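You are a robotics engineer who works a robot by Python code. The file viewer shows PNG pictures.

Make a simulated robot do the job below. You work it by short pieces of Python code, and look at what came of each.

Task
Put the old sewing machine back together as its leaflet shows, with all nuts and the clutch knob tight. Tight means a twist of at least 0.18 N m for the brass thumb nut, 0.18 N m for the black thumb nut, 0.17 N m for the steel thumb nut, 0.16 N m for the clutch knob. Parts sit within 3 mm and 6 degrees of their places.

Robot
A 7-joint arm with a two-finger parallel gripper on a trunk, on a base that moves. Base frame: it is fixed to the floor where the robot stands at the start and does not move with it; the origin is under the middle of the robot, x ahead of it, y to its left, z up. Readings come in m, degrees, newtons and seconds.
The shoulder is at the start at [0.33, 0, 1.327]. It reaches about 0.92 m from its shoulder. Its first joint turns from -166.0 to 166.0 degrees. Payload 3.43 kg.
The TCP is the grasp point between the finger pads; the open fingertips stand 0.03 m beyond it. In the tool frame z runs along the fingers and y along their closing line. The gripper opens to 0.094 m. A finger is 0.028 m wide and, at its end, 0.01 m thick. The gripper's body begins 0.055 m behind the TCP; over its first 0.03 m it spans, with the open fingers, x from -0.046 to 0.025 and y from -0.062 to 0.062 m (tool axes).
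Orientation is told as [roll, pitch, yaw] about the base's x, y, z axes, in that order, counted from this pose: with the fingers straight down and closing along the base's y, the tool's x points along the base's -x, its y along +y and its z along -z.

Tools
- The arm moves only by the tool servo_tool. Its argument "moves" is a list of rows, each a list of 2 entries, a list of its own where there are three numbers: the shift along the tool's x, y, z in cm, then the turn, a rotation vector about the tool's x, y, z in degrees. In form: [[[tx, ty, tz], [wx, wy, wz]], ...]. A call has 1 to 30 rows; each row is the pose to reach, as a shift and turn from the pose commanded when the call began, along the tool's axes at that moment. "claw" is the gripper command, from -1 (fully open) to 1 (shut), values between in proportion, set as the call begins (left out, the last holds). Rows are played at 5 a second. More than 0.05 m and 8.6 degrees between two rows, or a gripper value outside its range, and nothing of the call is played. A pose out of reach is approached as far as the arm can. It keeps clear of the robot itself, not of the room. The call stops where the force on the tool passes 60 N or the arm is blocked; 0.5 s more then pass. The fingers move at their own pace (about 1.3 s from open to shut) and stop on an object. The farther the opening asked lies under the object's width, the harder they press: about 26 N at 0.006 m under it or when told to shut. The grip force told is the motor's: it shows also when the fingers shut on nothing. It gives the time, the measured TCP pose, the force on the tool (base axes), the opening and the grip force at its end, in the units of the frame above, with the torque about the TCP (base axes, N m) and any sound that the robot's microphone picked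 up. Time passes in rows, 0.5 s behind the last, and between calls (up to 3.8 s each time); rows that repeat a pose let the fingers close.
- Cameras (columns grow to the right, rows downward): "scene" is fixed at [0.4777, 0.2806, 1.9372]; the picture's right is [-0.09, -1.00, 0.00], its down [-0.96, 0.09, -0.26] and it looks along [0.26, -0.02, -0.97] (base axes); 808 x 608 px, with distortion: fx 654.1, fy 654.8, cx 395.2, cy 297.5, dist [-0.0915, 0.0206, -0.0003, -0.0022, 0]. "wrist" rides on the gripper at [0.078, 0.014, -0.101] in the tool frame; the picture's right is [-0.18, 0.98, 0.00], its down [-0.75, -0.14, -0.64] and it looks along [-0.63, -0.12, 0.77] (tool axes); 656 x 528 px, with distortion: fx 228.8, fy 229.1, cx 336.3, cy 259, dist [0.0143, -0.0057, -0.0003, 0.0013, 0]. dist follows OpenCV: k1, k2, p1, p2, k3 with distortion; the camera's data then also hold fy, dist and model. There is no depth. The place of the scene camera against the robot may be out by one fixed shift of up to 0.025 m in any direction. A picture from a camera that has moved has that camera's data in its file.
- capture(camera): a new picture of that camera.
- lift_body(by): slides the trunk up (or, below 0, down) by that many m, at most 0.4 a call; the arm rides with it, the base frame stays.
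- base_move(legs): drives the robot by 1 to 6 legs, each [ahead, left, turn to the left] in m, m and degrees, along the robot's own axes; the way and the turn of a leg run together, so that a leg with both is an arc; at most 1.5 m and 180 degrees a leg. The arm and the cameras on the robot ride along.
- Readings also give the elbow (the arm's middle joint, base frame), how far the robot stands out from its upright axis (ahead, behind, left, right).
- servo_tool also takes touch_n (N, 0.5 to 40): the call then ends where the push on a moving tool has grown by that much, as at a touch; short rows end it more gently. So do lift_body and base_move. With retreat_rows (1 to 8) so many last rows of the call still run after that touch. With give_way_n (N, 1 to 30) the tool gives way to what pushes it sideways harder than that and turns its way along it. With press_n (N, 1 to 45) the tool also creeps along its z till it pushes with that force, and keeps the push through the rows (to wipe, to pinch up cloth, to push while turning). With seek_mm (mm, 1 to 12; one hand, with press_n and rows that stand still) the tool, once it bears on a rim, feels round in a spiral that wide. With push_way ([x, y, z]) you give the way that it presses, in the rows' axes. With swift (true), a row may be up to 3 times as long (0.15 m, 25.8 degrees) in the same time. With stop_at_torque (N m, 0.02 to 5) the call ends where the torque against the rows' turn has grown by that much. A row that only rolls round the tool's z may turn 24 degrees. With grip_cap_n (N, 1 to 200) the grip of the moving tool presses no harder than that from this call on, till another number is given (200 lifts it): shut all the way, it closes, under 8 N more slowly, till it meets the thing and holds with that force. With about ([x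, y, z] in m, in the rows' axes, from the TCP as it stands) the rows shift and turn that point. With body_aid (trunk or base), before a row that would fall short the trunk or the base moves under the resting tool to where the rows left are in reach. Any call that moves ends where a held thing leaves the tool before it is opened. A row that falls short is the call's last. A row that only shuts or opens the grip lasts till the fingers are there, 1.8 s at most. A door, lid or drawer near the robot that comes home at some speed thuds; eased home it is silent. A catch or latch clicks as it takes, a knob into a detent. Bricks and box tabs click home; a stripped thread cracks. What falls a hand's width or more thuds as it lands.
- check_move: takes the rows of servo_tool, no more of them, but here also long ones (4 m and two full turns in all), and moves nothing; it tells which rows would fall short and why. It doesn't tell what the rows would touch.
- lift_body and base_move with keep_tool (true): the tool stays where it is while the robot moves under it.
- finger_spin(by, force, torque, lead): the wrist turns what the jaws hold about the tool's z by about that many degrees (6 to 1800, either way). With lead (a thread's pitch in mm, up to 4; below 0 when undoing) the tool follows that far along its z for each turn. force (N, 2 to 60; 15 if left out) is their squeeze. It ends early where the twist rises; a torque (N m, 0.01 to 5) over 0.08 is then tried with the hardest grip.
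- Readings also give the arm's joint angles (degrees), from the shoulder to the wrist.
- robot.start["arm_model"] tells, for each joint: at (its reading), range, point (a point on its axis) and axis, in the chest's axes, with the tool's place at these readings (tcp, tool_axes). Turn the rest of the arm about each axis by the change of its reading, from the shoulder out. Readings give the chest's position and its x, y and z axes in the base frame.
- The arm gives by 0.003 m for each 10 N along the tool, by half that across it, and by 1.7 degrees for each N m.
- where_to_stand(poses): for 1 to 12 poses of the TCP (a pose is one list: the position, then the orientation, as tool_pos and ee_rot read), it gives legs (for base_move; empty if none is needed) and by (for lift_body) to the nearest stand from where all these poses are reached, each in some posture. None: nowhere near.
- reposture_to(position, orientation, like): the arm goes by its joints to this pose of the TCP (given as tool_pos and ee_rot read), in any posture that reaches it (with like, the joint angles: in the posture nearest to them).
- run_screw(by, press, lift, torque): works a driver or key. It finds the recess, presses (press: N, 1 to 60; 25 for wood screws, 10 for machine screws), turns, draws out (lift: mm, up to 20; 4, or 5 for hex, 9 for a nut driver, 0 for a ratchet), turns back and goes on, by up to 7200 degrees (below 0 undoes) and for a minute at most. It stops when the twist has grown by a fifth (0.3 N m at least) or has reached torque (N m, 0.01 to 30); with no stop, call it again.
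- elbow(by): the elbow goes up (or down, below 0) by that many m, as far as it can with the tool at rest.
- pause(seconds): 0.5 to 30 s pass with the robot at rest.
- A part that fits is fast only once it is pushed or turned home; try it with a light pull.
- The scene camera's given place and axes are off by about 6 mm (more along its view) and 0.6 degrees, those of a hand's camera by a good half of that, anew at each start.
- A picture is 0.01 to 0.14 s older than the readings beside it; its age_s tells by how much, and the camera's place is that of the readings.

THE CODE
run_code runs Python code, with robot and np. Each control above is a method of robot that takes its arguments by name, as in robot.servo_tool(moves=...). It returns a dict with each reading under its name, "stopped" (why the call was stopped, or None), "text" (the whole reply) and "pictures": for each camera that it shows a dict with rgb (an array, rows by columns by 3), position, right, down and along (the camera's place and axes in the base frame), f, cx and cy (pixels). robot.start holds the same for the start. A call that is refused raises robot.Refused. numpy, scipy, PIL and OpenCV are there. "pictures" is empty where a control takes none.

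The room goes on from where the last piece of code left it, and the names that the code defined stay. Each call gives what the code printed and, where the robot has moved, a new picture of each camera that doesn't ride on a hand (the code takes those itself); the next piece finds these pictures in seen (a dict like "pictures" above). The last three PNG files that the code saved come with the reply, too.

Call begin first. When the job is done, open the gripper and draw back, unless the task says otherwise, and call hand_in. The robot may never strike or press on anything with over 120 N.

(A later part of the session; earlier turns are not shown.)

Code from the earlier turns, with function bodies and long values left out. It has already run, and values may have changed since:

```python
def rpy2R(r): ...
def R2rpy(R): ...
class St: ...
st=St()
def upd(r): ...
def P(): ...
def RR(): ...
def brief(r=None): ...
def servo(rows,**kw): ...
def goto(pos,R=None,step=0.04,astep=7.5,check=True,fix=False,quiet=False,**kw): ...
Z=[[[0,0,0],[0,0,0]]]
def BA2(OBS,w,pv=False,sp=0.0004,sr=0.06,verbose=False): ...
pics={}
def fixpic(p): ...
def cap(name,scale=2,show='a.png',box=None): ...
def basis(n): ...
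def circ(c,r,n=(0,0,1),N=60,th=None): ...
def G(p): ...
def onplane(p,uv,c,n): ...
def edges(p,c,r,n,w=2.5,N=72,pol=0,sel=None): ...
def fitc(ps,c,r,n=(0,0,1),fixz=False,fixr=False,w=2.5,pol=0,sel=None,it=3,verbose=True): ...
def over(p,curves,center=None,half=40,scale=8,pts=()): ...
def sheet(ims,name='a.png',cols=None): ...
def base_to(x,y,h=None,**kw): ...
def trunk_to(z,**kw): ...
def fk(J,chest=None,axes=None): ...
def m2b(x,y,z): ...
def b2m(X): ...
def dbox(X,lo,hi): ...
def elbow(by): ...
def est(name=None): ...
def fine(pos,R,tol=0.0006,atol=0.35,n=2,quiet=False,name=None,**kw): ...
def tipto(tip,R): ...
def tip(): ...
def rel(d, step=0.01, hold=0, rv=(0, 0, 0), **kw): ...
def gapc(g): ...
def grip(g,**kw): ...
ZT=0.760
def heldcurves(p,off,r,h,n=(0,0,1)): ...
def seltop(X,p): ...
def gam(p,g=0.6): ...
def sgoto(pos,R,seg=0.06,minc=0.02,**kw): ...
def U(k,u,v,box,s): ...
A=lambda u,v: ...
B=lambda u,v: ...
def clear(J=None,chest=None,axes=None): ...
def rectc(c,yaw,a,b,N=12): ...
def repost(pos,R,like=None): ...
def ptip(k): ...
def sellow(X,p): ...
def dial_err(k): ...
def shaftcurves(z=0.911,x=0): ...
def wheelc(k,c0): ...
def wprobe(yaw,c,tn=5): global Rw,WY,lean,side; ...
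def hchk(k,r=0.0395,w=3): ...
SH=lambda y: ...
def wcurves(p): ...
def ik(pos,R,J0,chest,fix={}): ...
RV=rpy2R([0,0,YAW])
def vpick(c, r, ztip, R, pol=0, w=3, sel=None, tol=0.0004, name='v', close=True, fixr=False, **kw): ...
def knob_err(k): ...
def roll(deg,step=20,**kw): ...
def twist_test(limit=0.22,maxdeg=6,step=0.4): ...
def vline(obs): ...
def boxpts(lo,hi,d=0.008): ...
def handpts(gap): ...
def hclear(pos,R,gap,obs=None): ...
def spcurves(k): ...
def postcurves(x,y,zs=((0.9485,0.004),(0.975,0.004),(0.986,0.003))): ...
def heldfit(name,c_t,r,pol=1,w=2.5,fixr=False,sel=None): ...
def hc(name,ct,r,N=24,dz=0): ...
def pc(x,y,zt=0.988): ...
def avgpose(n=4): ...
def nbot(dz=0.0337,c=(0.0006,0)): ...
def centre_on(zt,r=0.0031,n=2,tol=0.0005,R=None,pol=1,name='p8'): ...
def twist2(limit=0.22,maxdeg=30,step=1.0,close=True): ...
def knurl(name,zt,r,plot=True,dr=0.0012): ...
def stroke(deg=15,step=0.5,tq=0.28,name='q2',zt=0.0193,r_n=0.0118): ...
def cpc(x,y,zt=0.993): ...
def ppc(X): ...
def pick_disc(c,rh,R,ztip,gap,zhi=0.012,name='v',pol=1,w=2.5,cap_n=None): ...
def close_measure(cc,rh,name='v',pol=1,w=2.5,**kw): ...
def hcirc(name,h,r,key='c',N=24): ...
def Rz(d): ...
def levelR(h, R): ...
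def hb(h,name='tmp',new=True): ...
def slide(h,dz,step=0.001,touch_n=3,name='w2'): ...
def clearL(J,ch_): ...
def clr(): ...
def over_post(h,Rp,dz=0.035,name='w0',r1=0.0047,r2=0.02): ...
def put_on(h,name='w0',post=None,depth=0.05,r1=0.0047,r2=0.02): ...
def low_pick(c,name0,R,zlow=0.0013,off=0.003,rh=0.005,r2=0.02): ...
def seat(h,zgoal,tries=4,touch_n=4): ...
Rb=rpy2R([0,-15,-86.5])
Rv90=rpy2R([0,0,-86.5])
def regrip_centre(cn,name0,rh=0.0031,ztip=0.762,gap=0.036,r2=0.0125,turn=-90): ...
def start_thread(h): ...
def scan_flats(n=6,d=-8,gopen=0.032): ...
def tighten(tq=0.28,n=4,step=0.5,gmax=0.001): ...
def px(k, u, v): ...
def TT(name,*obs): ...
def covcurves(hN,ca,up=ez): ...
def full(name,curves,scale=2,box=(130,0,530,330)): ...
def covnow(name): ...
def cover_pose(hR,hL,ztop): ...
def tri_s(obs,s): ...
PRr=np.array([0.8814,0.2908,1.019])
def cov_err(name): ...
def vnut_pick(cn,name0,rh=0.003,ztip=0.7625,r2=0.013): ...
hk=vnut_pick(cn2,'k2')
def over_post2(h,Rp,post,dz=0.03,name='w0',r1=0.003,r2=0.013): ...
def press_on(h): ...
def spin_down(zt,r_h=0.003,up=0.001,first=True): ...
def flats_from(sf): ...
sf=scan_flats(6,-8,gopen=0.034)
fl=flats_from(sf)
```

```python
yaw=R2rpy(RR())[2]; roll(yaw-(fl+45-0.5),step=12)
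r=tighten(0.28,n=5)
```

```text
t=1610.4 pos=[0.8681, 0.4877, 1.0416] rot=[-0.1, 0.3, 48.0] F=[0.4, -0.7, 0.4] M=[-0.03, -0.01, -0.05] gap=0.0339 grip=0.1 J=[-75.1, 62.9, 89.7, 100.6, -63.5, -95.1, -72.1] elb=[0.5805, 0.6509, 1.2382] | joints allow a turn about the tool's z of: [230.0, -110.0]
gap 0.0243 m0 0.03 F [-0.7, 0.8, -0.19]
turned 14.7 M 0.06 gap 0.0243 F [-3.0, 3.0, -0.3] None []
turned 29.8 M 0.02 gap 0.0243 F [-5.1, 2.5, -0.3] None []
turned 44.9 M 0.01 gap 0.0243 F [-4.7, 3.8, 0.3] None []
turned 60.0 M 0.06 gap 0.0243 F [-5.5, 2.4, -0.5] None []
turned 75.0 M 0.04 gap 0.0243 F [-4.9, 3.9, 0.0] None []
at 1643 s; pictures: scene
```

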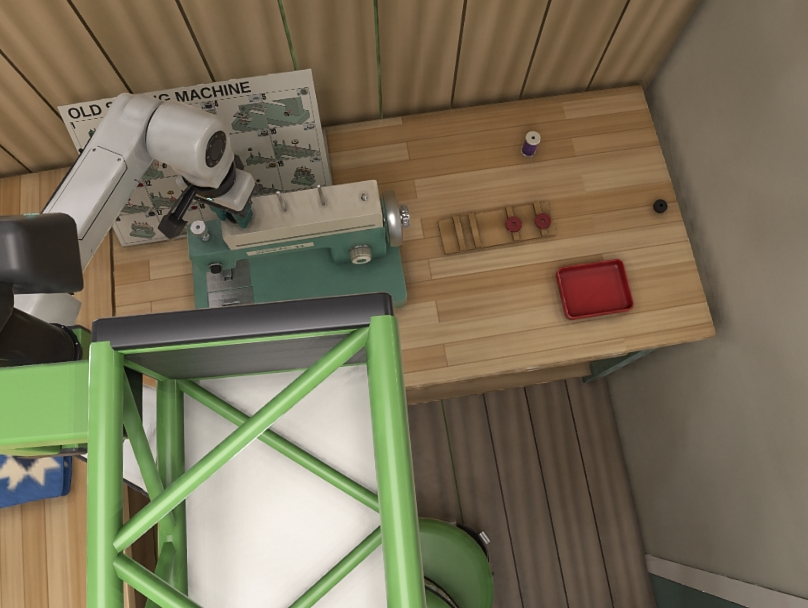

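```python
def hand_spin(zt,nmax=6,back=135,gopen=0.034,tq=0.16,r_h=0.003):
    for i in range(nmax):
        servo(Z,claw=gapc(gopen))
        n=int(np.ceil(back/20)); servo([[[0,0,0],[0,0,-back*k/n]] for k in range(1,n+1)])
        if st.r['joint angles'][1]<62: robot_e=upd(robot.elbow(by=0.08))
        est('p8'); c_=heldfit('p8',[0,0,zt],r_h,pol=0 if False else 1)
        if 0.0007<np.linalg.norm(c_[:2])<0.004: servo([[[c_[0]*75,c_[1]*75,0],[0,0,0]]]*3)
        r=servo(Z*2,claw=1); g0=r['finger_gap']; R0_=RR(); y0=R2rpy(R0_)[2]
        r=servo([[[0,0,0.03*k/30],[0,0,back*k/30]] for k in range(1,31)],stop_at_torque=tq)
        print(i,'gap',g0,r['finger_gap'],'turned',round((y0-R2rpy(RR())[2])%360,1),'M',round(-np.array(r['moment'])@R0_[:,2],3),'F',r['contact_force'],'z',P()[2],r['stopped'])
        if r['stopped']: break
    return r
r=hand_spin(0.0216)
```

```text
p8 held c (tool mm) [-1.94 -0.06 21.6 ] dia 6.62
0 gap 0.0243 0.0243 turned 135.0 M 0.04 F [2.7, -3.9, 0.4] z 1.0418 None
p8 held c (tool mm) [-0.81  0.34 21.6 ] dia 6.24
1 gap 0.0242 0.0242 turned 134.7 M 0.03 F [3.2, -4.7, 0.7] z 1.0406 None
p8 held c (tool mm) [ 0.43  0.49 21.6 ] dia 6.6
2 gap 0.0241 0.0241 turned 135.0 M 0.05 F [2.5, -3.1, 1.2] z 1.0405 None
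p8 held c (tool mm) [ 0.03  0.48 21.6 ] dia 6.63
3 gap 0.0241 0.0241 turned 117.0 M -0.1 F [-0.3, -1.0, 1.3] z 1.0416 stopped in row 27: the torque grew by the amount asked; the commanded pose is now the measured one
at 1691 s; pictures: scene
```

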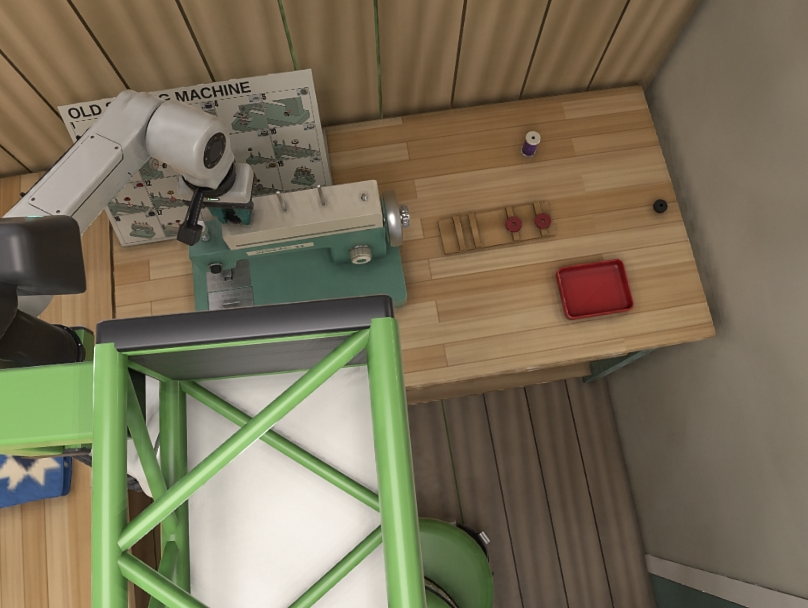

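```python
servo(Z,claw=gapc(0.034)); roll(-45,step=15)
r=tighten(0.30,n=5)
servo(Z,claw=gapc(0.034))
r=tighten(0.30,n=1)
log=twist2(0.27,4,0.7,close=False)
print([l for l in st.r['text'].split('\n') if 'hear' in l or 'sound' in l])
```

```text
t=1693.1 pos=[0.8695, 0.4891, 1.0421] rot=[-0.1, -0.1, 36.2] F=[0.1, 0.0, 0.5] M=[0.02, -0.04, 0.0] gap=0.0342 grip=0.0 J=[-72.1, 78.2, 103.3, 99.7, -75.8, -79.0, -66.3] elb=[0.6044, 0.6742, 1.3174] | joints allow a turn about the tool's z of: [80.0, -120.0]
gap 0.0242 m0 0.02 F [-0.86, 1.1, 0.26]
turned 14.8 M 0.2 gap 0.0242 F [-1.4, 0.6, 0.8] None []
turned 29.7 M 0.26 gap 0.0242 F [-1.8, -0.7, 0.7] None []
turned 45.0 M 0.13 gap 0.0242 F [-0.4, -0.4, -0.4] None []
turned 59.8 M 0.21 gap 0.0242 F [-2.4, -3.4, -0.3] None []
turned 60.7 M -0.04 gap 0.0242 F [-1.4, -0.5, 0.5] stopped in row 3: the torque grew by the amount asked; the commanded pose is now the measured one []
gap 0.0239 m0 -0.01 F [-0.34, -0.41, -0.18]
turned 0.7 M -0.02 gap 0.0239 F [-1.4, -0.4, 0.4] stopped in row 4: the torque grew by the amount asked; the commanded pose is now the measured one []
gap 0.0239 m0 0.02 F [-1.0, -0.3, 1.7] grip 25.7
[(0.7, 0.3, 0.14, 23.9), (1.4, 1.0, 0.22, 23.9), (2.1, 1.5, 0.16, 23.9), (2.8, 2.4, 0.195, 23.9), (3.5, 3.2, 0.185, 23.9), (4.2, 3.6, 0.175, 23.9)]
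[]
at 1741 s; pictures: scene
```

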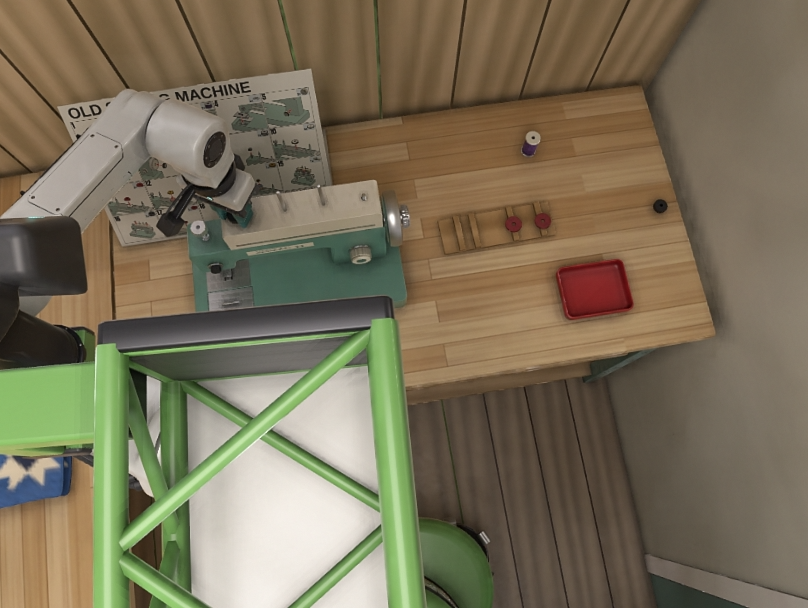

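```python
servo(Z,claw=gapc(0.034)); roll(-45,step=15)
log=twist2(0.31,30,1.0,close=True)
print(np.mean([l[2] for l in log[-8:]]),st.r['contact_force'],[l for l in st.r['text'].split('\n') if 'hear' in l or 'sound' in l])
```

```text
t=1742.7 pos=[0.8711, 0.4869, 1.0416] rot=[-0.3, 0.0, 15.8] F=[0.7, 0.5, -0.5] M=[-0.01, 0.02, 0.0] gap=0.0341 grip=0.2 J=[-72.0, 78.8, 103.4, 99.8, -76.6, -78.8, -46.2] elb=[0.6045, 0.674, 1.3163] | joints allow a turn about the tool's z of: [70.0, -140.0]
gap 0.0242 m0 -0.02 F [-0.1, 2.3, -0.4] grip 25.9
[(1.0, 0.6, 0.175, 24.2), (2.0, 1.6, 0.2, 24.2), (3.0, 2.6, 0.23, 24.2), (4.0, 3.7, 0.2, 24.2), (5.0, 4.5, 0.19, 24.2), (6.0, 5.6, 0.215, 24.2), (7.0, 6.5, 0.226, 24.2), (8.0, 7.6, 0.246, 24.2), (9.0, 8.6, 0.215, 24.2), (10.0, 9.5, 0.236, 24.2), (11.0, 10.7, 0.231, 24.2), (12.0, 11.7, 0.205, 24.2), (13.0, 12.8, 0.21, 24.2), (14.0, 13.6, 0.285, 24.2), (15.0, 14.6, 0.225, 24.2), (16.0, 15.7, 0.245, 24.2), (17.0, 16.8, 0.21, 24.2), (18.0, 17.5, 0.195, 24.2), (19.0, 18.8, 0.25, 24.2), (20.0, 19.7, 0.16, 24.2), (21.0, 20.7, 0.18, 24.2), (22.0, 21.8, 0.225, 24.3), (23.0, 22.6, 0.205, 24.1), (24.0, 23.9, 0.225, 24.1), (25.0, 24.5, 0.22, 24.1), (26.0, 25.6, 0.29, 24.1), (27.0, 26.8, 0.26, 24.3), (28.0, 27.9, 0.23, 24.3), (29.0, 28.7, 0.27, 24.3), (30.0, 29.5, 0.26, 24.3)]
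0.245 [-0.5, -0.1, 1.3] []
at 1775 s; pictures: scene
```

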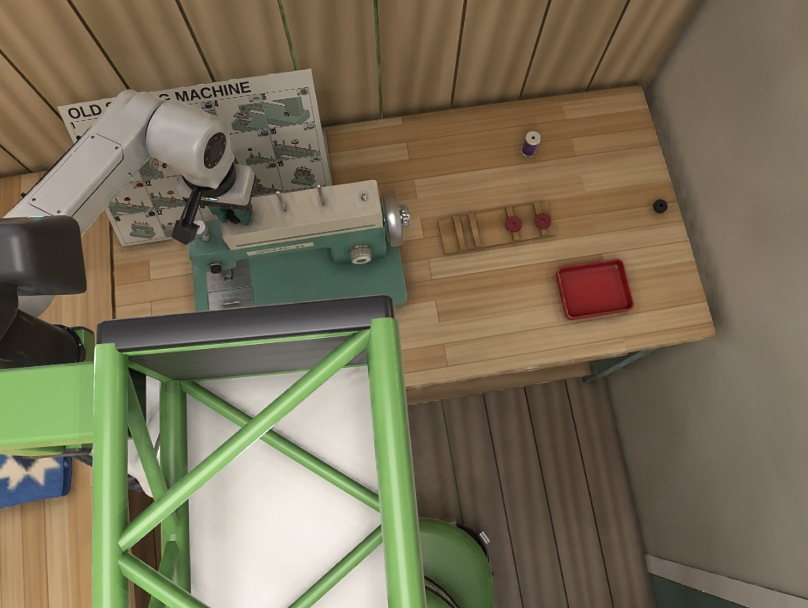

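```python
servo([[[0,0,0],[0,0,-0.4]]]*2)
grip(0.044)
rel([0,0,0.085],step=0.015)
elbow(-0.03)
sgoto([0.80,0.36,1.125],RV)
base_to(0.18,0.005)
cn=np.array([0.9196,-0.285,0.7715])
sgoto([0.88,-0.12,1.0],Rb); print(clr())
sgoto(tipto([cn[0],cn[1]+0.03,0.86],Rb),Rb); print(clr()); est('s0')
goto(tipto([cn[0],cn[1]+0.002,0.797],Rb),Rb,touch_n=8); est('s3'); print(clr())
ks=['s0','s3']
cn2,rr_=fitc(ks,cn,0.003,pol=1,w=3,fixz=True)
sheet([over(k,[circ(cn2,rr_,N=16),circ(cn2,0.013,N=24),circ([cn2[0],cn2[1],ZT],0.013,N=24)],center=cn2,half=35,scale=7) for k in ks],cols=2)
```

```text
t=1776.0 pos=[0.8701, 0.4871, 1.04] rot=[0.0, -0.1, -13.8] F=[0.4, 0.2, 0.8] M=[0.0, 0.02, 0.01] gap=0.0444 grip=0.0 J=[-71.1, 81.2, 105.8, 99.6, -78.4, -76.0, -17.3] elb=[0.6122, 0.6773, 1.3335] | mean force: [-0.53, 0.86, 0.42] | joints allow a turn about the tool's z of: [40.0, -170.0]
t=1778.1 pos=[0.8696, 0.4876, 1.1258] rot=[0.0, -0.1, -13.7] F=[0.1, -0.1, 0.1] M=[-0.01, 0.05, -0.01] gap=0.0444 grip=0.0 J=[-73.0, 82.1, 93.7, 103.9, -81.4, -88.3, -17.4] elb=[0.6026, 0.6839, 1.343] | joints allow a turn about the tool's z of: [10.0, -160.0]
t=1779.0 pos=[0.8709, 0.4888, 1.1239] rot=[0.0, -0.1, -13.8] F=[-0.7, -0.4, 0.2] M=[0.0, 0.0, 0.04] gap=0.0444 grip=0.1 J=[-73.3, 77.1, 88.8, 104.1, -77.7, -94.2, -16.3] elb=[0.6003, 0.6763, 1.3147]
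{'mach': 0.139, 'leaf': 0.204, 'back': 0.193, 'right': 0.639, 'table': 0.446}
t=1781.6 pos=[0.8014, 0.3592, 1.1242] rot=[-0.2, -0.1, 3.4] F=[-0.4, 1.0, 0.0] M=[0.01, -0.01, 0.01] gap=0.0444 grip=0.0 J=[-65.2, 74.6, 91.7, 122.7, -76.0, -96.6, -60.1] elb=[0.6443, 0.6477, 1.2999] | joints allow a turn about the tool's z of: [100.0, -110.0]
{'mach': 0.14, 'leaf': 0.248, 'back': 0.253, 'right': 0.639, 'table': 0.445}
t=1783.7 pos=[0.8574, 0.024, 1.1246] rot=[-0.1, -0.2, 3.2] F=[0.7, 0.1, -0.9] M=[0.0, -0.01, 0.03] gap=0.0444 grip=0.0 J=[-65.2, 74.6, 91.7, 122.6, -76.1, -96.6, -59.9] elb=[0.7034, 0.3128, 1.2987]
[0.1899, 0.0064, -0.2] [0.5187, 0.0053, 1.3982] [0.773, 0.449, 0.387, 0.338]
t=1788.6 pos=[0.8803, -0.1204, 0.9979] rot=[0.0, -15.0, -86.7] F=[-0.1, -0.1, 0.1] M=[0.06, 0.01, -0.01] gap=0.0444 grip=0.1 J=[-49.5, 67.7, 106.7, 109.0, -69.2, -68.8, 23.4] elb=[0.7648, 0.2394, 1.2496] | joints allow a turn about the tool's z of: [160.0, -230.0]
{'mach': 0.141, 'leaf': 0.239, 'back': 0.199, 'right': 0.203, 'table': 0.316}
{'mach': 0.141, 'leaf': 0.239, 'back': 0.199, 'right': 0.203, 'table': 0.316, 'leafW': 0.299}
t=1791.1 pos=[0.9197, -0.246, 0.8904] rot=[0.4, -15.0, -86.2] F=[-0.3, 1.1, -0.2] M=[-0.01, 0.01, 0.0] gap=0.0444 grip=0.1 J=[-25.5, 56.5, 102.7, 81.3, -63.5, -60.8, 24.1] elb=[0.8082, 0.1011, 1.1869] | joints allow a turn about the tool's z of: [150.0, -220.0]
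{'mach': 0.156, 'leaf': 0.277, 'back': 0.17, 'right': 0.075, 'table': 0.205}
{'mach': 0.156, 'leaf': 0.277, 'back': 0.17, 'right': 0.075, 'table': 0.205, 'leafW': 0.329}
t=1794.5 pos=[0.9182, -0.2759, 0.8246] rot=[0.1, -15.1, -86.5] F=[-0.8, -0.1, -0.2] M=[0.03, 0.0, 0.01] gap=0.0444 grip=0.1 J=[-17.3, 51.1, 101.5, 67.2, -63.6, -53.7, 29.3] elb=[0.7976, 0.0535, 1.1621] | joints allow a turn about the tool's z of: [140.0, -220.0]
{'mach': 0.174, 'leaf': 0.307, 'back': 0.174, 'right': 0.045, 'table': 0.139, 'leafW': 0.353}
c [ 0.9206 -0.2854  0.7715] dia 5.76 med res 0.28 [72, 72]
at 1795 s; pictures: scene, a.png
```

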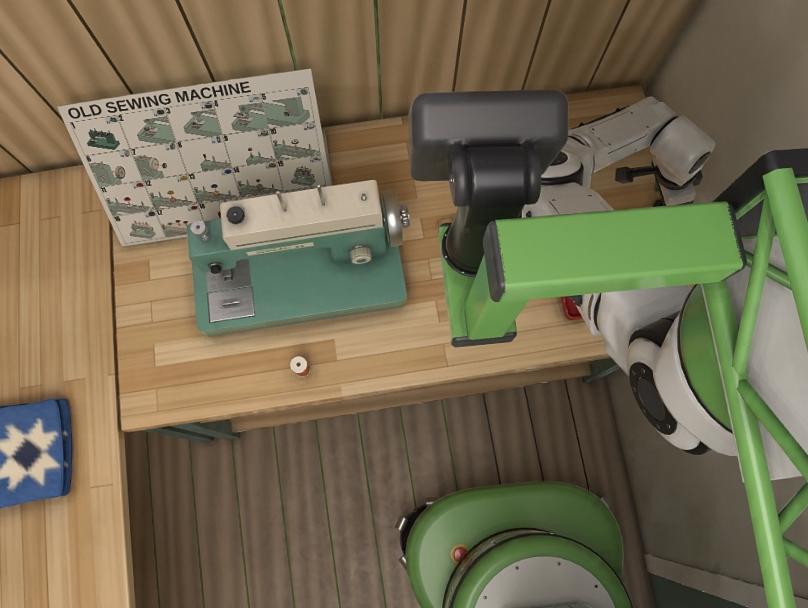

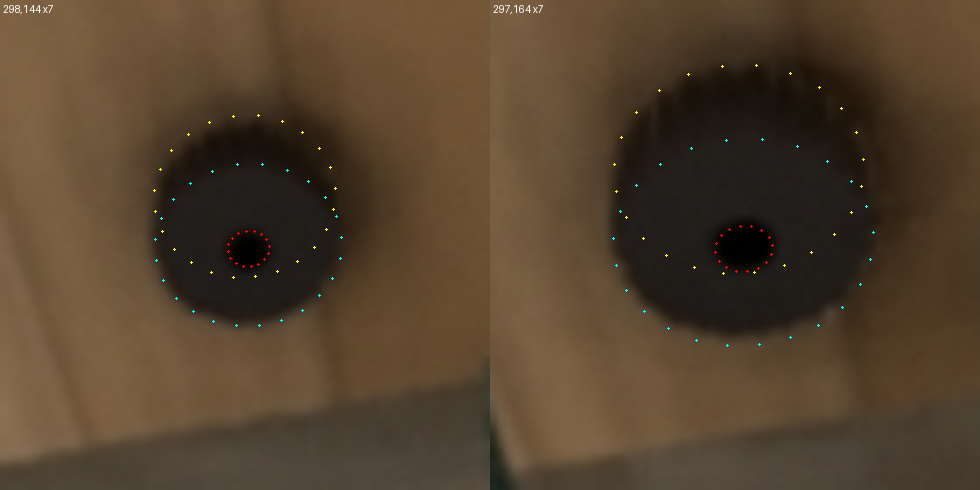

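```python
hk2=low_pick(cn2,'s3',Rb,zlow=0.0015,off=0.001,rh=0.003,r2=0.013)
import shutil; shutil.copy('a.png','b.png')
assert 0.022<st.r['finger_gap']<0.028
spot=np.array([0.80,0.03,ZT])
sgoto([0.90,-0.23,0.90],Rb)
Rs=levelR(hk2,Rb)
sgoto(spot+[0,0,0.10]-Rs@hk2['b'],Rs)
goto(spot+[0,0,0.008]-Rs@hk2['b'],Rs)
slide(hk2,0.012,touch_n=2.5)
grip(0.042)
rel([0,0,0.014],step=0.004); est('s4')
cn=pics['w2']['tcp']+pics['w2']['R']@hk2['c']; cn[2]=0.7715
goto(tipto([cn[0],cn[1],0.78],Rv90),Rv90); est('s5')
cn,_=fitc(['s5'],cn,0.003,pol=1,fixz=True,w=4)
sheet([over(k,[circ(cn,0.003,N=16),circ(cn,0.013,N=24),circ([cn[0],cn[1],ZT],0.013,N=24)],center=cn,half=45,scale=6) for k in ['s4','s5']])
```

```text
c [ 0.9208 -0.285   0.7715] dia 6.1 med res 0.01 [72]
[  0.8  -2.4 -28.3]
t=1797.2 pos=[0.9194, -0.2784, 0.7961] rot=[-0.1, -15.2, -86.6] F=[0.3, -0.2, 0.0] M=[0.04, 0.03, -0.01] gap=0.0444 grip=0.0 J=[-14.9, 48.4, 100.0, 60.8, -64.4, -51.1, 33.6] elb=[0.7905, 0.0391, 1.1478] | mean force: [-0.02, 0.32, -0.21] | joints allow a turn about the tool's z of: [140.0, -230.0]
[ 0.9206 -0.2862  0.7672] {'mach': 0.174, 'leaf': 0.318, 'back': 0.175, 'right': 0.043, 'table': 0.112, 'leafW': 0.358}
c [ 0.9212 -0.286   0.7715] dia 6.27 med res 0.01 [72]
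[ 0.7 -0.8 -2.3]
t=1798.4 pos=[0.9204, -0.2793, 0.794] rot=[-0.1, -15.2, -86.8] F=[-0.8, -0.4, 0.2] M=[0.01, -0.01, 0.02] gap=0.0444 grip=0.1 J=[-14.7, 48.2, 99.9, 60.2, -64.5, -50.8, 34.1] elb=[0.7909, 0.0377, 1.1482] | mean force: [-0.24, -0.22, -0.09] | joints allow a turn about the tool's z of: [140.0, -230.0]
[ 0.9204 -0.2866  0.7647]
t=1799.8 pos=[0.9202, -0.2778, 0.7947] rot=[0.0, -15.1, -86.6] F=[-0.4, 0.6, 1.0] M=[0.04, -0.01, 0.0] gap=0.0261 grip=26.1 J=[-14.6, 48.2, 99.8, 60.1, -64.6, -50.9, 34.2] elb=[0.7909, 0.0377, 1.1482] | mean force: [-0.02, 0.17, 0.48] | joints allow a turn about the tool's z of: [140.0, -230.0]
c [ 0.9214 -0.2854  0.7715] dia 6.38 med res 0.06 [72]
{'c': array([-0.002 , -0.0003,  0.0242]), 'n': array([-0.2612, -0.0018, -0.9653]), 'r': 0.0032, 'b': array([ 0.001 , -0.0003,  0.0353])}
t=1801.0 pos=[0.9186, -0.2749, 0.8246] rot=[-0.1, -15.2, -86.7] F=[0.0, 0.0, 0.0] M=[0.01, 0.02, 0.0] gap=0.0261 grip=26.0 J=[-17.6, 50.5, 100.5, 67.0, -63.3, -54.5, 30.4] elb=[0.7955, 0.0571, 1.1549] | joints allow a turn about the tool's z of: [140.0, -220.0]
t=1803.3 pos=[0.8991, -0.2292, 0.9] rot=[-0.1, -15.2, -86.7] F=[0.3, 0.1, 0.7] M=[0.01, -0.01, -0.02] gap=0.0261 grip=26.2 J=[-30.1, 56.9, 104.7, 88.1, -62.3, -62.5, 22.3] elb=[0.8026, 0.1286, 1.1904] | joints allow a turn about the tool's z of: [160.0, -230.0]
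{'mach': 0.143, 'leaf': 0.265, 'back': 0.187, 'right': 0.092, 'table': 0.216}
t=1807.3 pos=[0.8008, 0.0385, 0.8933] rot=[0.2, -15.2, -86.7] F=[-0.4, 0.6, 0.4] M=[0.0, 0.01, -0.03] gap=0.0261 grip=26.2 J=[-74.0, 71.8, 130.6, 108.1, -67.8, -48.8, 43.4] elb=[0.641, 0.3287, 1.2633] | joints allow a turn about the tool's z of: [100.0, -260.0]
{'mach': 0.075, 'leaf': 0.221, 'back': 0.281, 'right': 0.3, 'table': 0.21}
t=1808.2 pos=[0.8003, 0.0394, 0.8034] rot=[-0.1, -14.9, -86.0] F=[-0.2, -0.4, -0.3] M=[-0.04, -0.03, 0.0] gap=0.026 grip=26.4 J=[-72.3, 62.7, 135.1, 93.4, -65.8, -42.4, 49.7] elb=[0.6423, 0.2982, 1.2061] | joints allow a turn about the tool's z of: [130.0, -270.0]
t=1810.8 pos=[0.8004, 0.037, 0.7945] rot=[-0.1, -14.9, -86.0] F=[-0.7, 0.2, 1.6] M=[-0.02, 0.03, -0.02] gap=0.026 grip=26.4 J=[-71.9, 61.7, 135.3, 91.7, -66.0, -41.8, 50.5] elb=[0.6409, 0.2953, 1.1969] STOP:stopped in row 10: the force on the tool changed by as much as was asked; the commanded pose now lies on the row's line, as far along as the tool got | joints allow a turn about the tool's z of: [130.0, -270.0] | stopped in row 10: the force on the tool changed by as much as was asked; the commanded pose now lies on the row's line, as far along as the tool got
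bottom [0.8003 0.0297 0.7603]
t=1811.5 pos=[0.8006, 0.0372, 0.7942] rot=[-0.1, -14.9, -86.0] F=[0.3, -0.2, 0.3] M=[0.02, -0.01, -0.02] gap=0.0418 grip=0.1 J=[-71.9, 61.7, 135.3, 91.6, -66.1, -41.8, 50.6] elb=[0.6409, 0.2953, 1.1969] | mean force: [0.09, -0.16, 0.68] | joints allow a turn about the tool's z of: [130.0, -270.0]
t=1812.7 pos=[0.8003, 0.0387, 0.8094] rot=[-0.1, -14.8, -86.0] F=[1.3, 0.2, 0.3] M=[0.01, -0.01, 0.0] gap=0.0418 grip=0.1 J=[-72.2, 63.1, 134.7, 94.2, -65.8, -43.0, 49.2] elb=[0.6395, 0.2986, 1.2092] | joints allow a turn about the tool's z of: [130.0, -270.0]
t=1814.0 pos=[0.8004, 0.0297, 0.8091] rot=[0.0, 0.0, -86.8] F=[0.1, 0.2, 1.0] M=[-0.01, -0.03, 0.0] gap=0.0418 grip=0.1 J=[-63.4, 62.2, 131.7, 98.4, -50.3, -59.1, 29.4] elb=[0.6818, 0.2766, 1.2026] | joints allow a turn about the tool's z of: [160.0, -260.0]
c [0.8005 0.0312 0.7715] dia 6.25 med res 0.07 [72]
at 1814 s; pictures: scene, b.png, a.png
```

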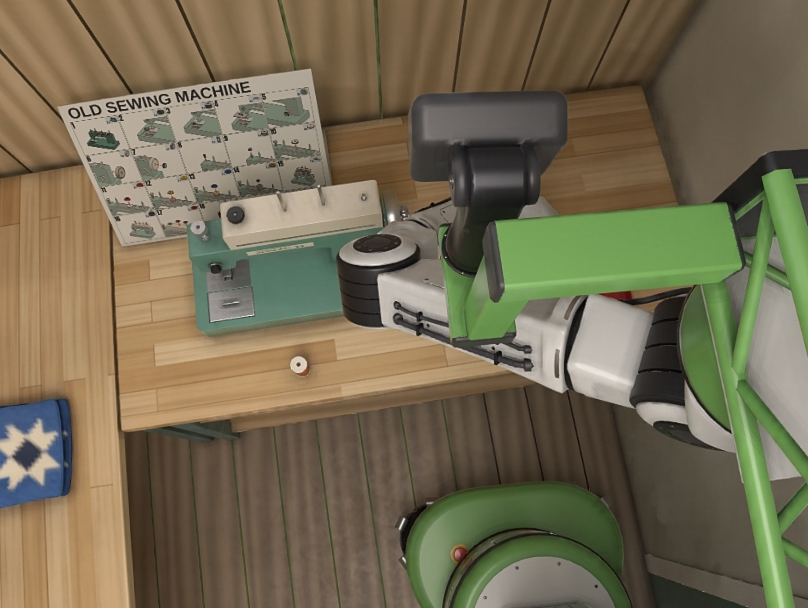

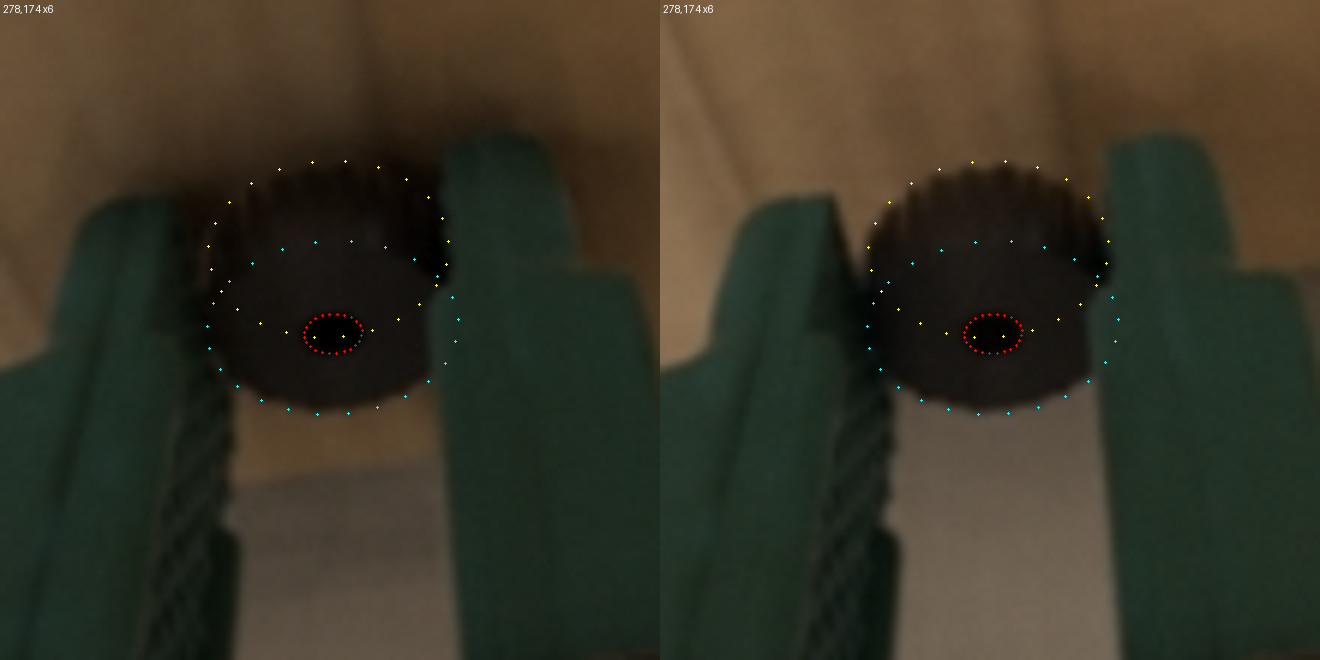

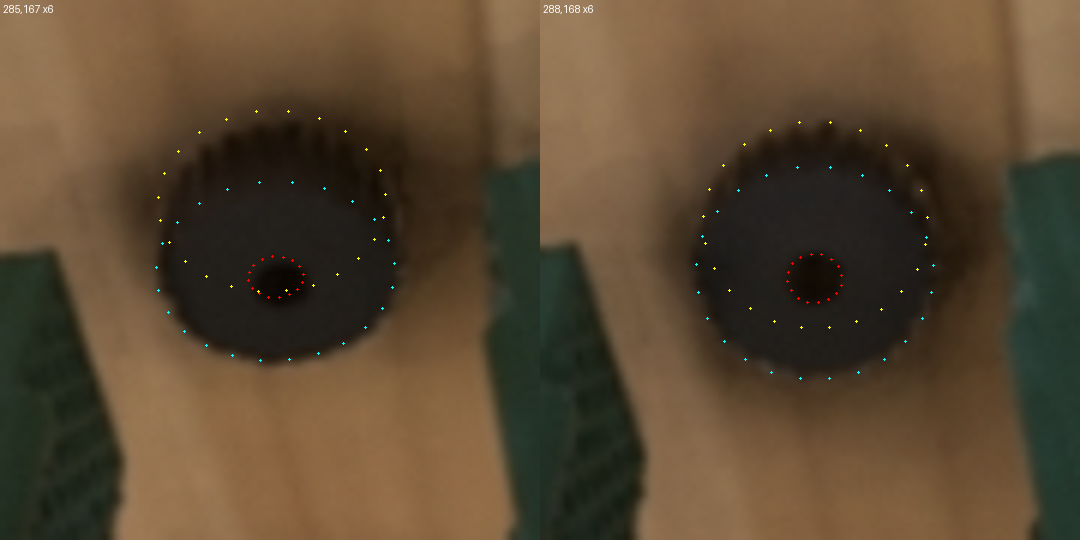

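```python
cn,_=fitc(['s5'],[cn[0],cn[1]+0.0005,0.7724],0.003,pol=1,fixz=True,w=3)
hk2=vnut_pick(cn,'s5',ztip=0.7628)
shutil.copy('a.png','b.png')
hk2['b'][1]=-0.0001
sgoto([0.80,0.03,0.95],Rv90)
sgoto([0.83,0.05,1.12],RV)
base_to(0.15,0.17)
Rp=levelR(hk2,RV)
over_post2(hk2,Rp,PRr,dz=0.035)
```

```text
c [0.8006 0.0316 0.7724] dia 6.21 med res 0.07 [72]
c [0.8006 0.0316 0.7724] dia 6.21 med res 0.07 [72]
[  0.4   1.7 -15.3]
t=1815.8 pos=[0.8017, 0.0312, 0.7939] rot=[-0.1, 0.0, -86.8] F=[-0.6, 0.1, 0.8] M=[0.0, 0.0, -0.02] gap=0.0418 grip=0.1 J=[-63.1, 60.8, 132.3, 95.6, -50.0, -57.5, 30.4] elb=[0.6865, 0.2685, 1.1945] | mean force: [-0.36, -0.19, 0.15] | joints allow a turn about the tool's z of: [160.0, -260.0]
in tool [ 0.61  0.04 21.47] tip above goal 1.1
in tool [-0.22 -0.44 19.86] tip above goal -0.5
t=1817.8 pos=[0.7999, 0.0308, 0.7922] rot=[-0.1, -0.1, -86.8] F=[-0.1, -0.9, -0.1] M=[0.05, -0.01, 0.02] gap=0.0257 grip=25.6 J=[-63.1, 60.8, 132.3, 95.3, -50.2, -57.3, 30.8] elb=[0.6834, 0.268, 1.195] | mean force: [-0.17, -0.16, -0.16] | joints allow a turn about the tool's z of: [160.0, -260.0]
c [0.8012 0.0318 0.7724] dia 6.11 med res 0.23 [61]
{'c': array([-0.0002, -0.0001,  0.0198]), 'n': array([-0.0011, -0.0014, -1.    ]), 'r': 0.0031, 'b': array([-0.0002, -0.0001,  0.0322])}
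t=1818.8 pos=[0.8007, 0.0333, 0.823] rot=[-0.1, 0.0, -86.8] F=[-0.1, -0.2, -0.2] M=[0.0, 0.0, -0.02] gap=0.0257 grip=26.5 J=[-64.0, 63.7, 131.2, 100.7, -51.1, -60.1, 29.1] elb=[0.6853, 0.2813, 1.2113] | joints allow a turn about the tool's z of: [160.0, -260.0]
t=1821.3 pos=[0.8003, 0.0307, 0.9487] rot=[-0.1, 0.1, -86.1] F=[-0.6, -0.4, -0.8] M=[-0.02, -0.01, 0.01] gap=0.0257 grip=25.6 J=[-66.3, 74.8, 122.9, 118.8, -59.4, -70.6, 23.8] elb=[0.6897, 0.3152, 1.2794] | joints allow a turn about the tool's z of: [60.0, -250.0]
{'mach': 0.128, 'leaf': 0.253, 'back': 0.27, 'right': 0.3, 'table': 0.27}
t=1825.2 pos=[0.8291, 0.052, 1.1184] rot=[-0.1, -0.3, 3.2] F=[0.2, 0.4, 0.0] M=[0.02, 0.02, 0.0] gap=0.0257 grip=25.5 J=[-72.9, 73.7, 93.0, 127.5, -75.0, -97.3, -57.5] elb=[0.6572, 0.334, 1.293] | joints allow a turn about the tool's z of: [90.0, -120.0]
{'mach': 0.18, 'leaf': 0.298, 'back': 0.245, 'right': 0.3, 'table': 0.44}
t=1826.9 pos=[0.7881, 0.2148, 1.1181] rot=[0.0, -0.4, 3.1] F=[-0.7, -0.6, 0.5] M=[-0.02, 0.02, 0.01] gap=0.0257 grip=25.6 J=[-72.9, 73.7, 93.1, 127.5, -75.0, -97.2, -57.4] elb=[0.6165, 0.4981, 1.2926]
[0.1479, 0.1672, -0.0] [0.4756, 0.1688, 1.3982] [0.742, 0.45, 0.408, 0.31]
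t=1829.2 pos=[0.8825, 0.291, 1.1206] rot=[-0.2, -0.2, 3.5] F=[-0.6, -1.0, 0.0] M=[0.0, -0.04, -0.01] gap=0.0257 grip=26.2 J=[-71.7, 76.6, 89.7, 106.5, -77.3, -93.9, -38.1] elb=[0.6268, 0.5013, 1.3154] | joints allow a turn about the tool's z of: [100.0, -140.0]
{'mach': 0.131, 'leaf': 0.207, 'back': 0.19, 'right': 0.465, 'table': 0.441}
t=1831.1 pos=[0.8908, 0.2891, 1.0862] rot=[-0.3, -0.2, 3.2] F=[0.4, -0.3, 0.3] M=[0.01, -0.03, 0.01] gap=0.0257 grip=26.1 J=[-70.8, 73.8, 92.1, 103.6, -73.8, -91.6, -36.1] elb=[0.6312, 0.4906, 1.2912] | joints allow a turn about the tool's z of: [140.0, -140.0]
t=1831.7 pos=[0.882, 0.2908, 1.0875] rot=[-0.1, 0.3, 3.7] F=[-0.3, -0.6, -1.5] M=[0.02, 0.0, 0.01] gap=0.0257 grip=26.0 J=[-72.0, 73.7, 92.3, 105.0, -73.9, -92.2, -36.8] elb=[0.6219, 0.4956, 1.2909] | joints allow a turn about the tool's z of: [130.0, -140.0]
c [0.8825 0.2909 1.0678] dia 6.29 med res 0.1 [70]
held shift mm [ 0.04 -0.15  0.  ]
at 1832 s; pictures: scene, b.png, a.png
```

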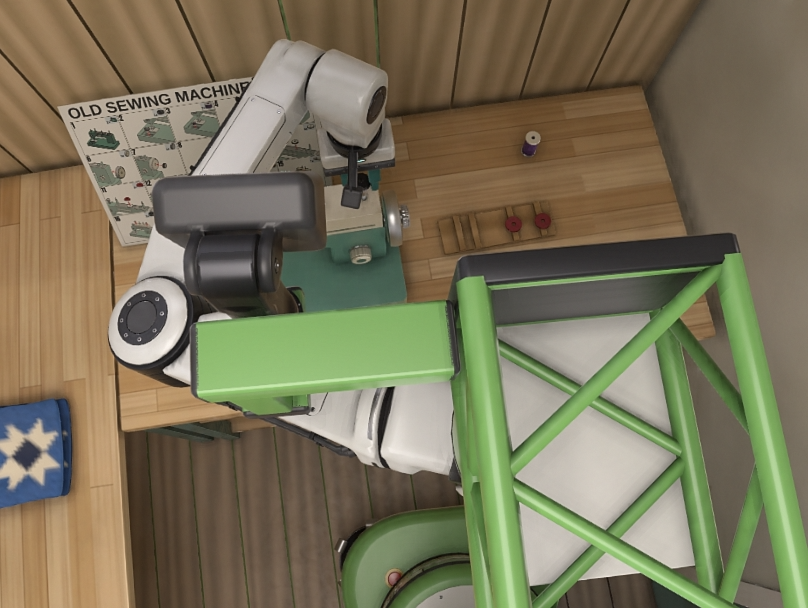

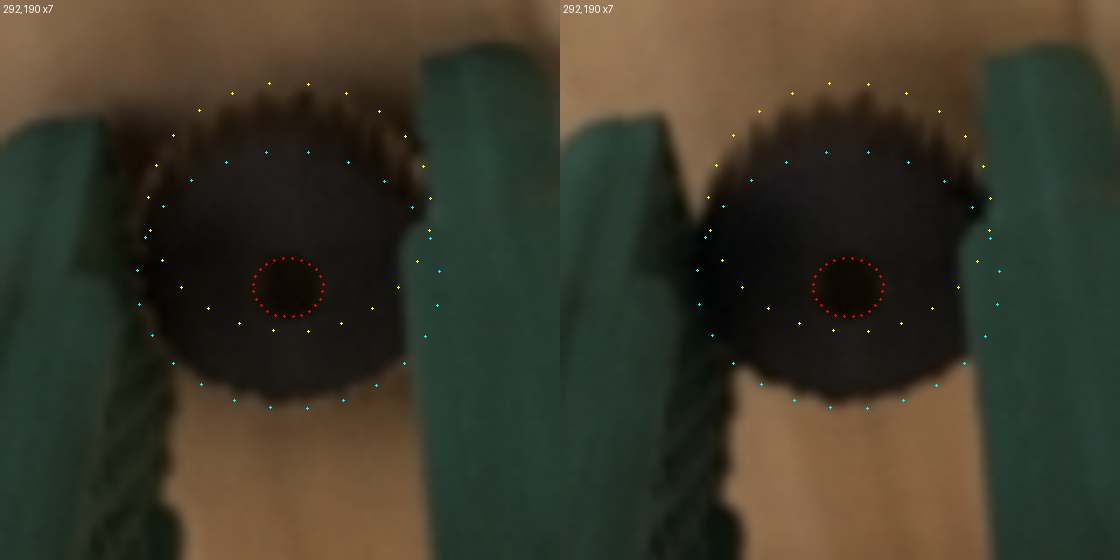

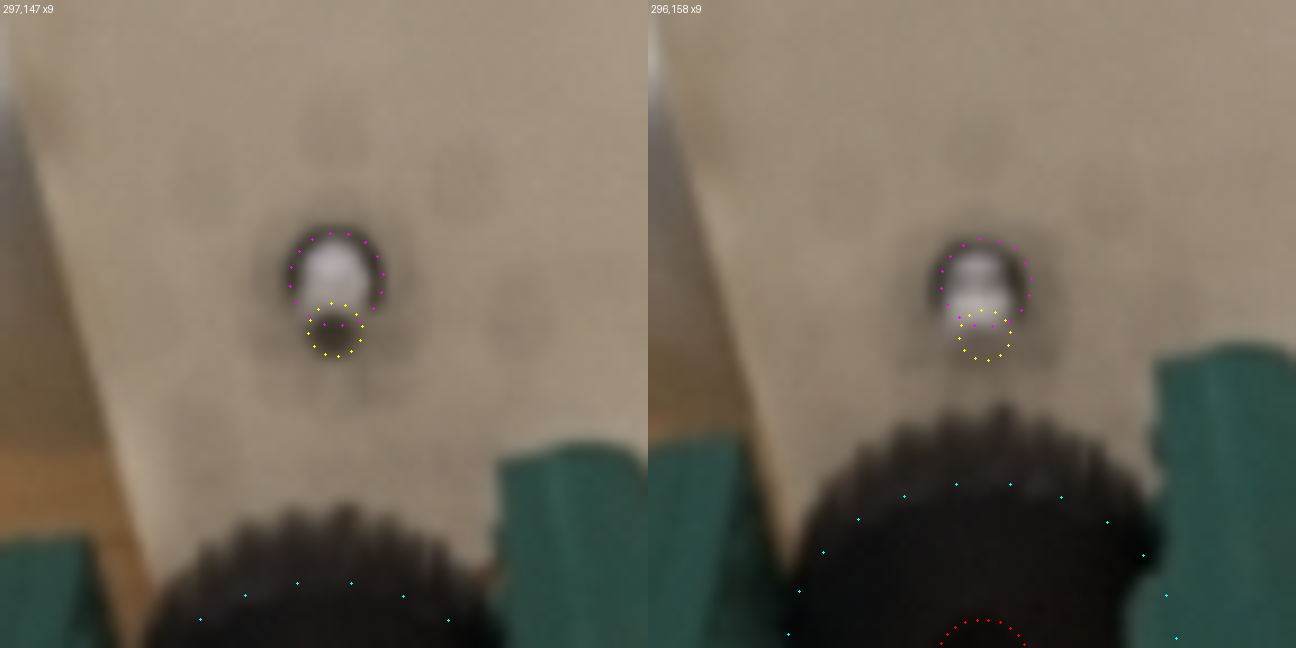

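```python
put_on(hk2,post=PRr+[0.0003,-0.0003,0],depth=0.016,r1=0.003,r2=0.013)
press_on(hk2)
```

```text
e [ -0.8  -0.5 -31.4]
t=1833.7 pos=[0.8809, 0.2908, 1.0553] rot=[0.5, 0.3, 3.7] F=[-0.3, -0.3, -0.2] M=[-0.01, 0.0, 0.03] gap=0.0257 grip=25.8 J=[-72.0, 71.5, 95.6, 103.4, -70.6, -89.5, -36.2] elb=[0.6192, 0.4881, 1.2794] | mean force: [0.17, -0.32, 0.09] | joints allow a turn about the tool's z of: [150.0, -150.0]
bottom [0.8814 0.2912 1.0229] e [ 0.3 -0.7 -3.9]
t=1835.3 pos=[0.8823, 0.2908, 1.0509] rot=[0.5, 0.3, 3.7] F=[0.0, -0.4, -0.4] M=[-0.07, 0.03, -0.02] gap=0.0257 grip=25.9 J=[-72.0, 71.1, 95.9, 103.1, -70.2, -89.3, -36.0] elb=[0.6226, 0.4893, 1.2761] STOP:stopped in row 6: the force on the tool changed by as much as was asked; the commanded pose now lies on the row's line, as far along as the tool got | joints allow a turn about the tool's z of: [150.0, -150.0] | stopped in row 6: the force on the tool changed by as much as was asked; the commanded pose now lies on the row's line, as far along as the tool got
bottom [0.8823 0.291  1.0184]
F [-0.64 -2.28 -0.87]
t=1836.9 pos=[0.8821, 0.2916, 1.0515] rot=[0.3, 0.4, 3.7] F=[-0.6, 0.1, -0.9] M=[-0.01, -0.01, 0.02] gap=0.0257 grip=26.3 J=[-72.0, 71.2, 95.8, 103.1, -70.3, -89.4, -36.1] elb=[0.6186, 0.4898, 1.2762] | mean force: [-0.55, -0.92, 0.3] | joints allow a turn about the tool's z of: [150.0, -150.0]
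t=1838.5 pos=[0.8817, 0.2906, 1.0445] rot=[0.2, 0.1, 3.7] F=[1.4, -2.3, -0.6] M=[-0.08, -0.07, 0.01] gap=0.0258 grip=26.3 J=[-72.2, 70.6, 96.3, 102.9, -69.6, -88.8, -35.8] elb=[0.6173, 0.4882, 1.2701] | mean force: [0.41, -0.92, 0.77] | joints allow a turn about the tool's z of: [160.0, -150.0]
[0.8821 0.2905 1.0123]
t=1839.9 pos=[0.8817, 0.2906, 1.0445] rot=[0.3, 0.1, 3.6] F=[-0.8, -2.7, 3.7] M=[-0.04, -0.03, 0.03] gap=0.0257 grip=25.9 J=[-72.1, 70.5, 96.2, 102.8, -69.6, -88.8, -35.7] elb=[0.6211, 0.4915, 1.2691] | mean force: [-1.02, -3.46, 5.1] | joints allow a turn about the tool's z of: [160.0, -150.0]
[0.882  0.2906 1.0123]
at 1840 s; pictures: scene, a.png
```

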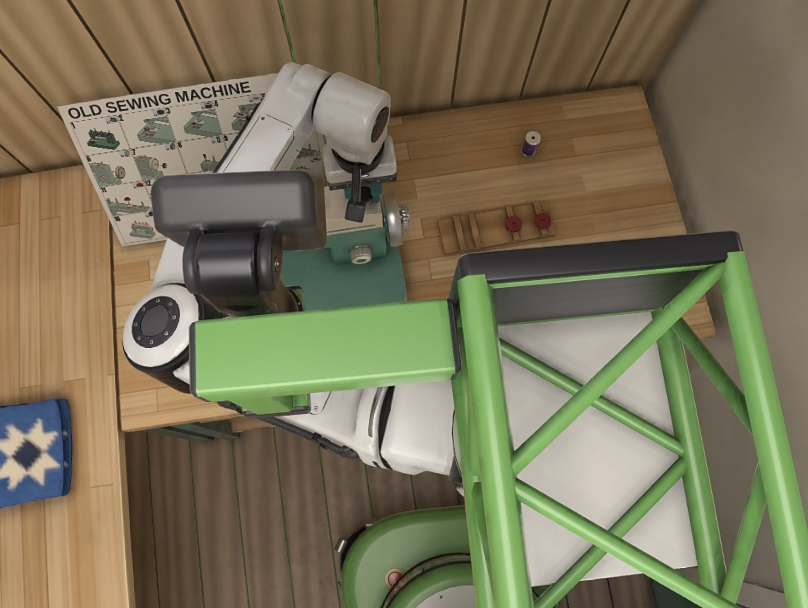

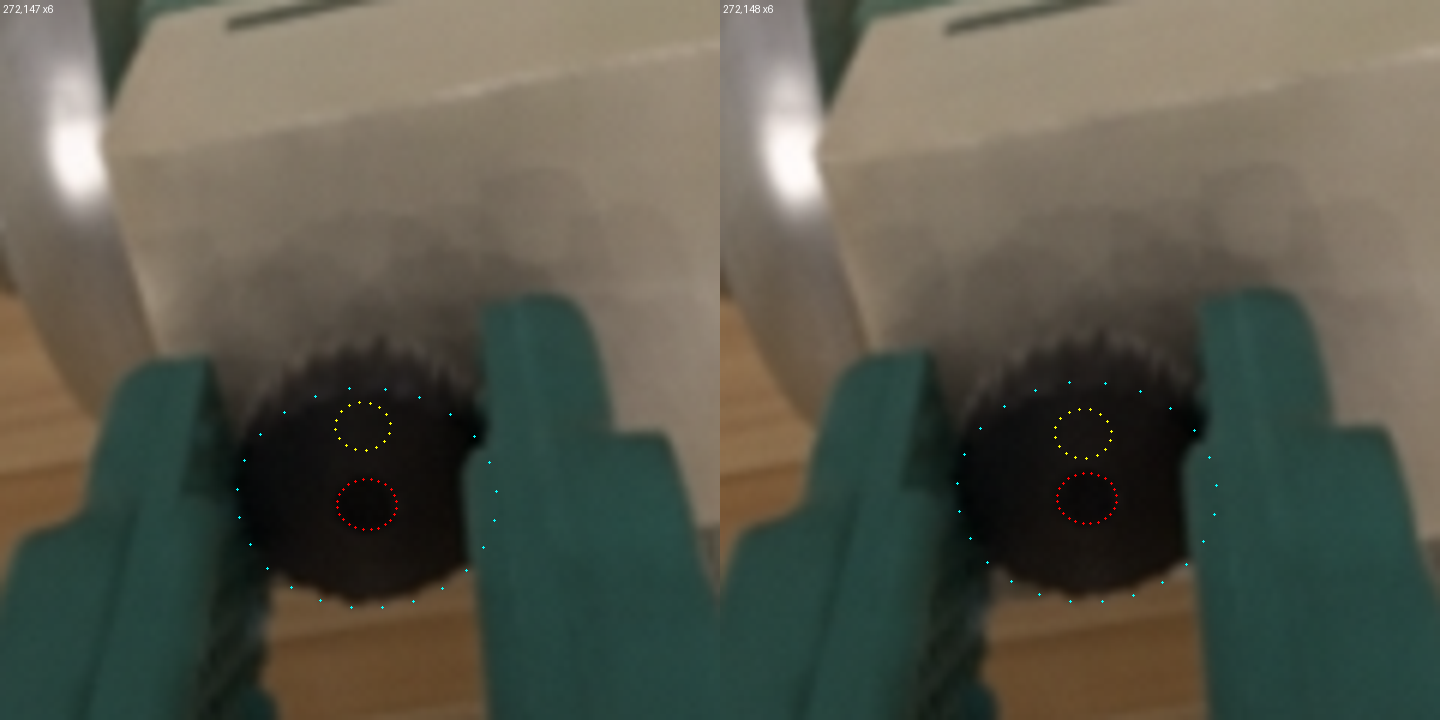

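```python
start_thread(hk2)
```

```text
t=1841.3 pos=[0.8817, 0.2906, 1.0445] rot=[0.3, 0.1, 3.6] F=[1.9, -1.9, 2.6] M=[-0.06, -0.01, -0.02] gap=0.0257 grip=25.4 J=[-72.1, 70.5, 96.3, 102.9, -69.5, -88.9, -35.9] elb=[0.6186, 0.4887, 1.273] | mean force: [2.32, -1.81, 3.07] | joints allow a turn about the tool's z of: [160.0, -150.0]
t=1844.0 pos=[0.8814, 0.2903, 1.0441] rot=[-0.2, 0.3, -106.4] F=[-0.5, -0.8, 5.7] M=[0.02, 0.05, 0.04] gap=0.0257 grip=26.0 J=[-70.2, 78.5, 103.3, 102.6, -75.4, -80.1, 71.2] elb=[0.6334, 0.4993, 1.3192] | joints allow a turn about the tool's z of: [70.0, -260.0]
[0.8815 0.2905 1.0117]
t=1845.3 pos=[0.8814, 0.2903, 1.0441] rot=[-0.2, 0.3, -106.4] F=[-1.0, -1.5, 3.0] M=[0.0, 0.05, 0.07] gap=0.0257 grip=25.2 J=[-70.2, 78.5, 103.3, 102.6, -75.5, -80.1, 71.2] elb=[0.6334, 0.4993, 1.3192] | mean force: [-0.47, -0.66, 3.44] | joints allow a turn about the tool's z of: [70.0, -260.0]
t=1847.0 pos=[0.8801, 0.2912, 1.0445] rot=[-0.4, 0.0, -166.4] F=[-2.4, -1.2, 6.8] M=[-0.01, 0.01, -0.01] gap=0.0257 grip=26.0 J=[-69.2, 81.7, 106.2, 102.5, -77.9, -76.5, 130.4] elb=[0.6391, 0.4976, 1.3384] | joints allow a turn about the tool's z of: [30.0, -320.0]
[0.8807 0.2917 1.012 ]
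t=1848.5 pos=[0.8801, 0.2912, 1.0445] rot=[-0.4, 0.0, -166.5] F=[0.1, -2.3, -5.4] M=[-0.05, 0.0, 0.03] gap=0.0257 grip=26.0 J=[-69.2, 81.8, 106.2, 102.5, -77.9, -76.5, 130.5] elb=[0.6389, 0.4988, 1.3354] | mean force: [0.02, -1.21, -5.12] | joints allow a turn about the tool's z of: [20.0, -320.0]
[0.8807 0.2917 1.012 ]
at 1849 s; pictures: scene
```

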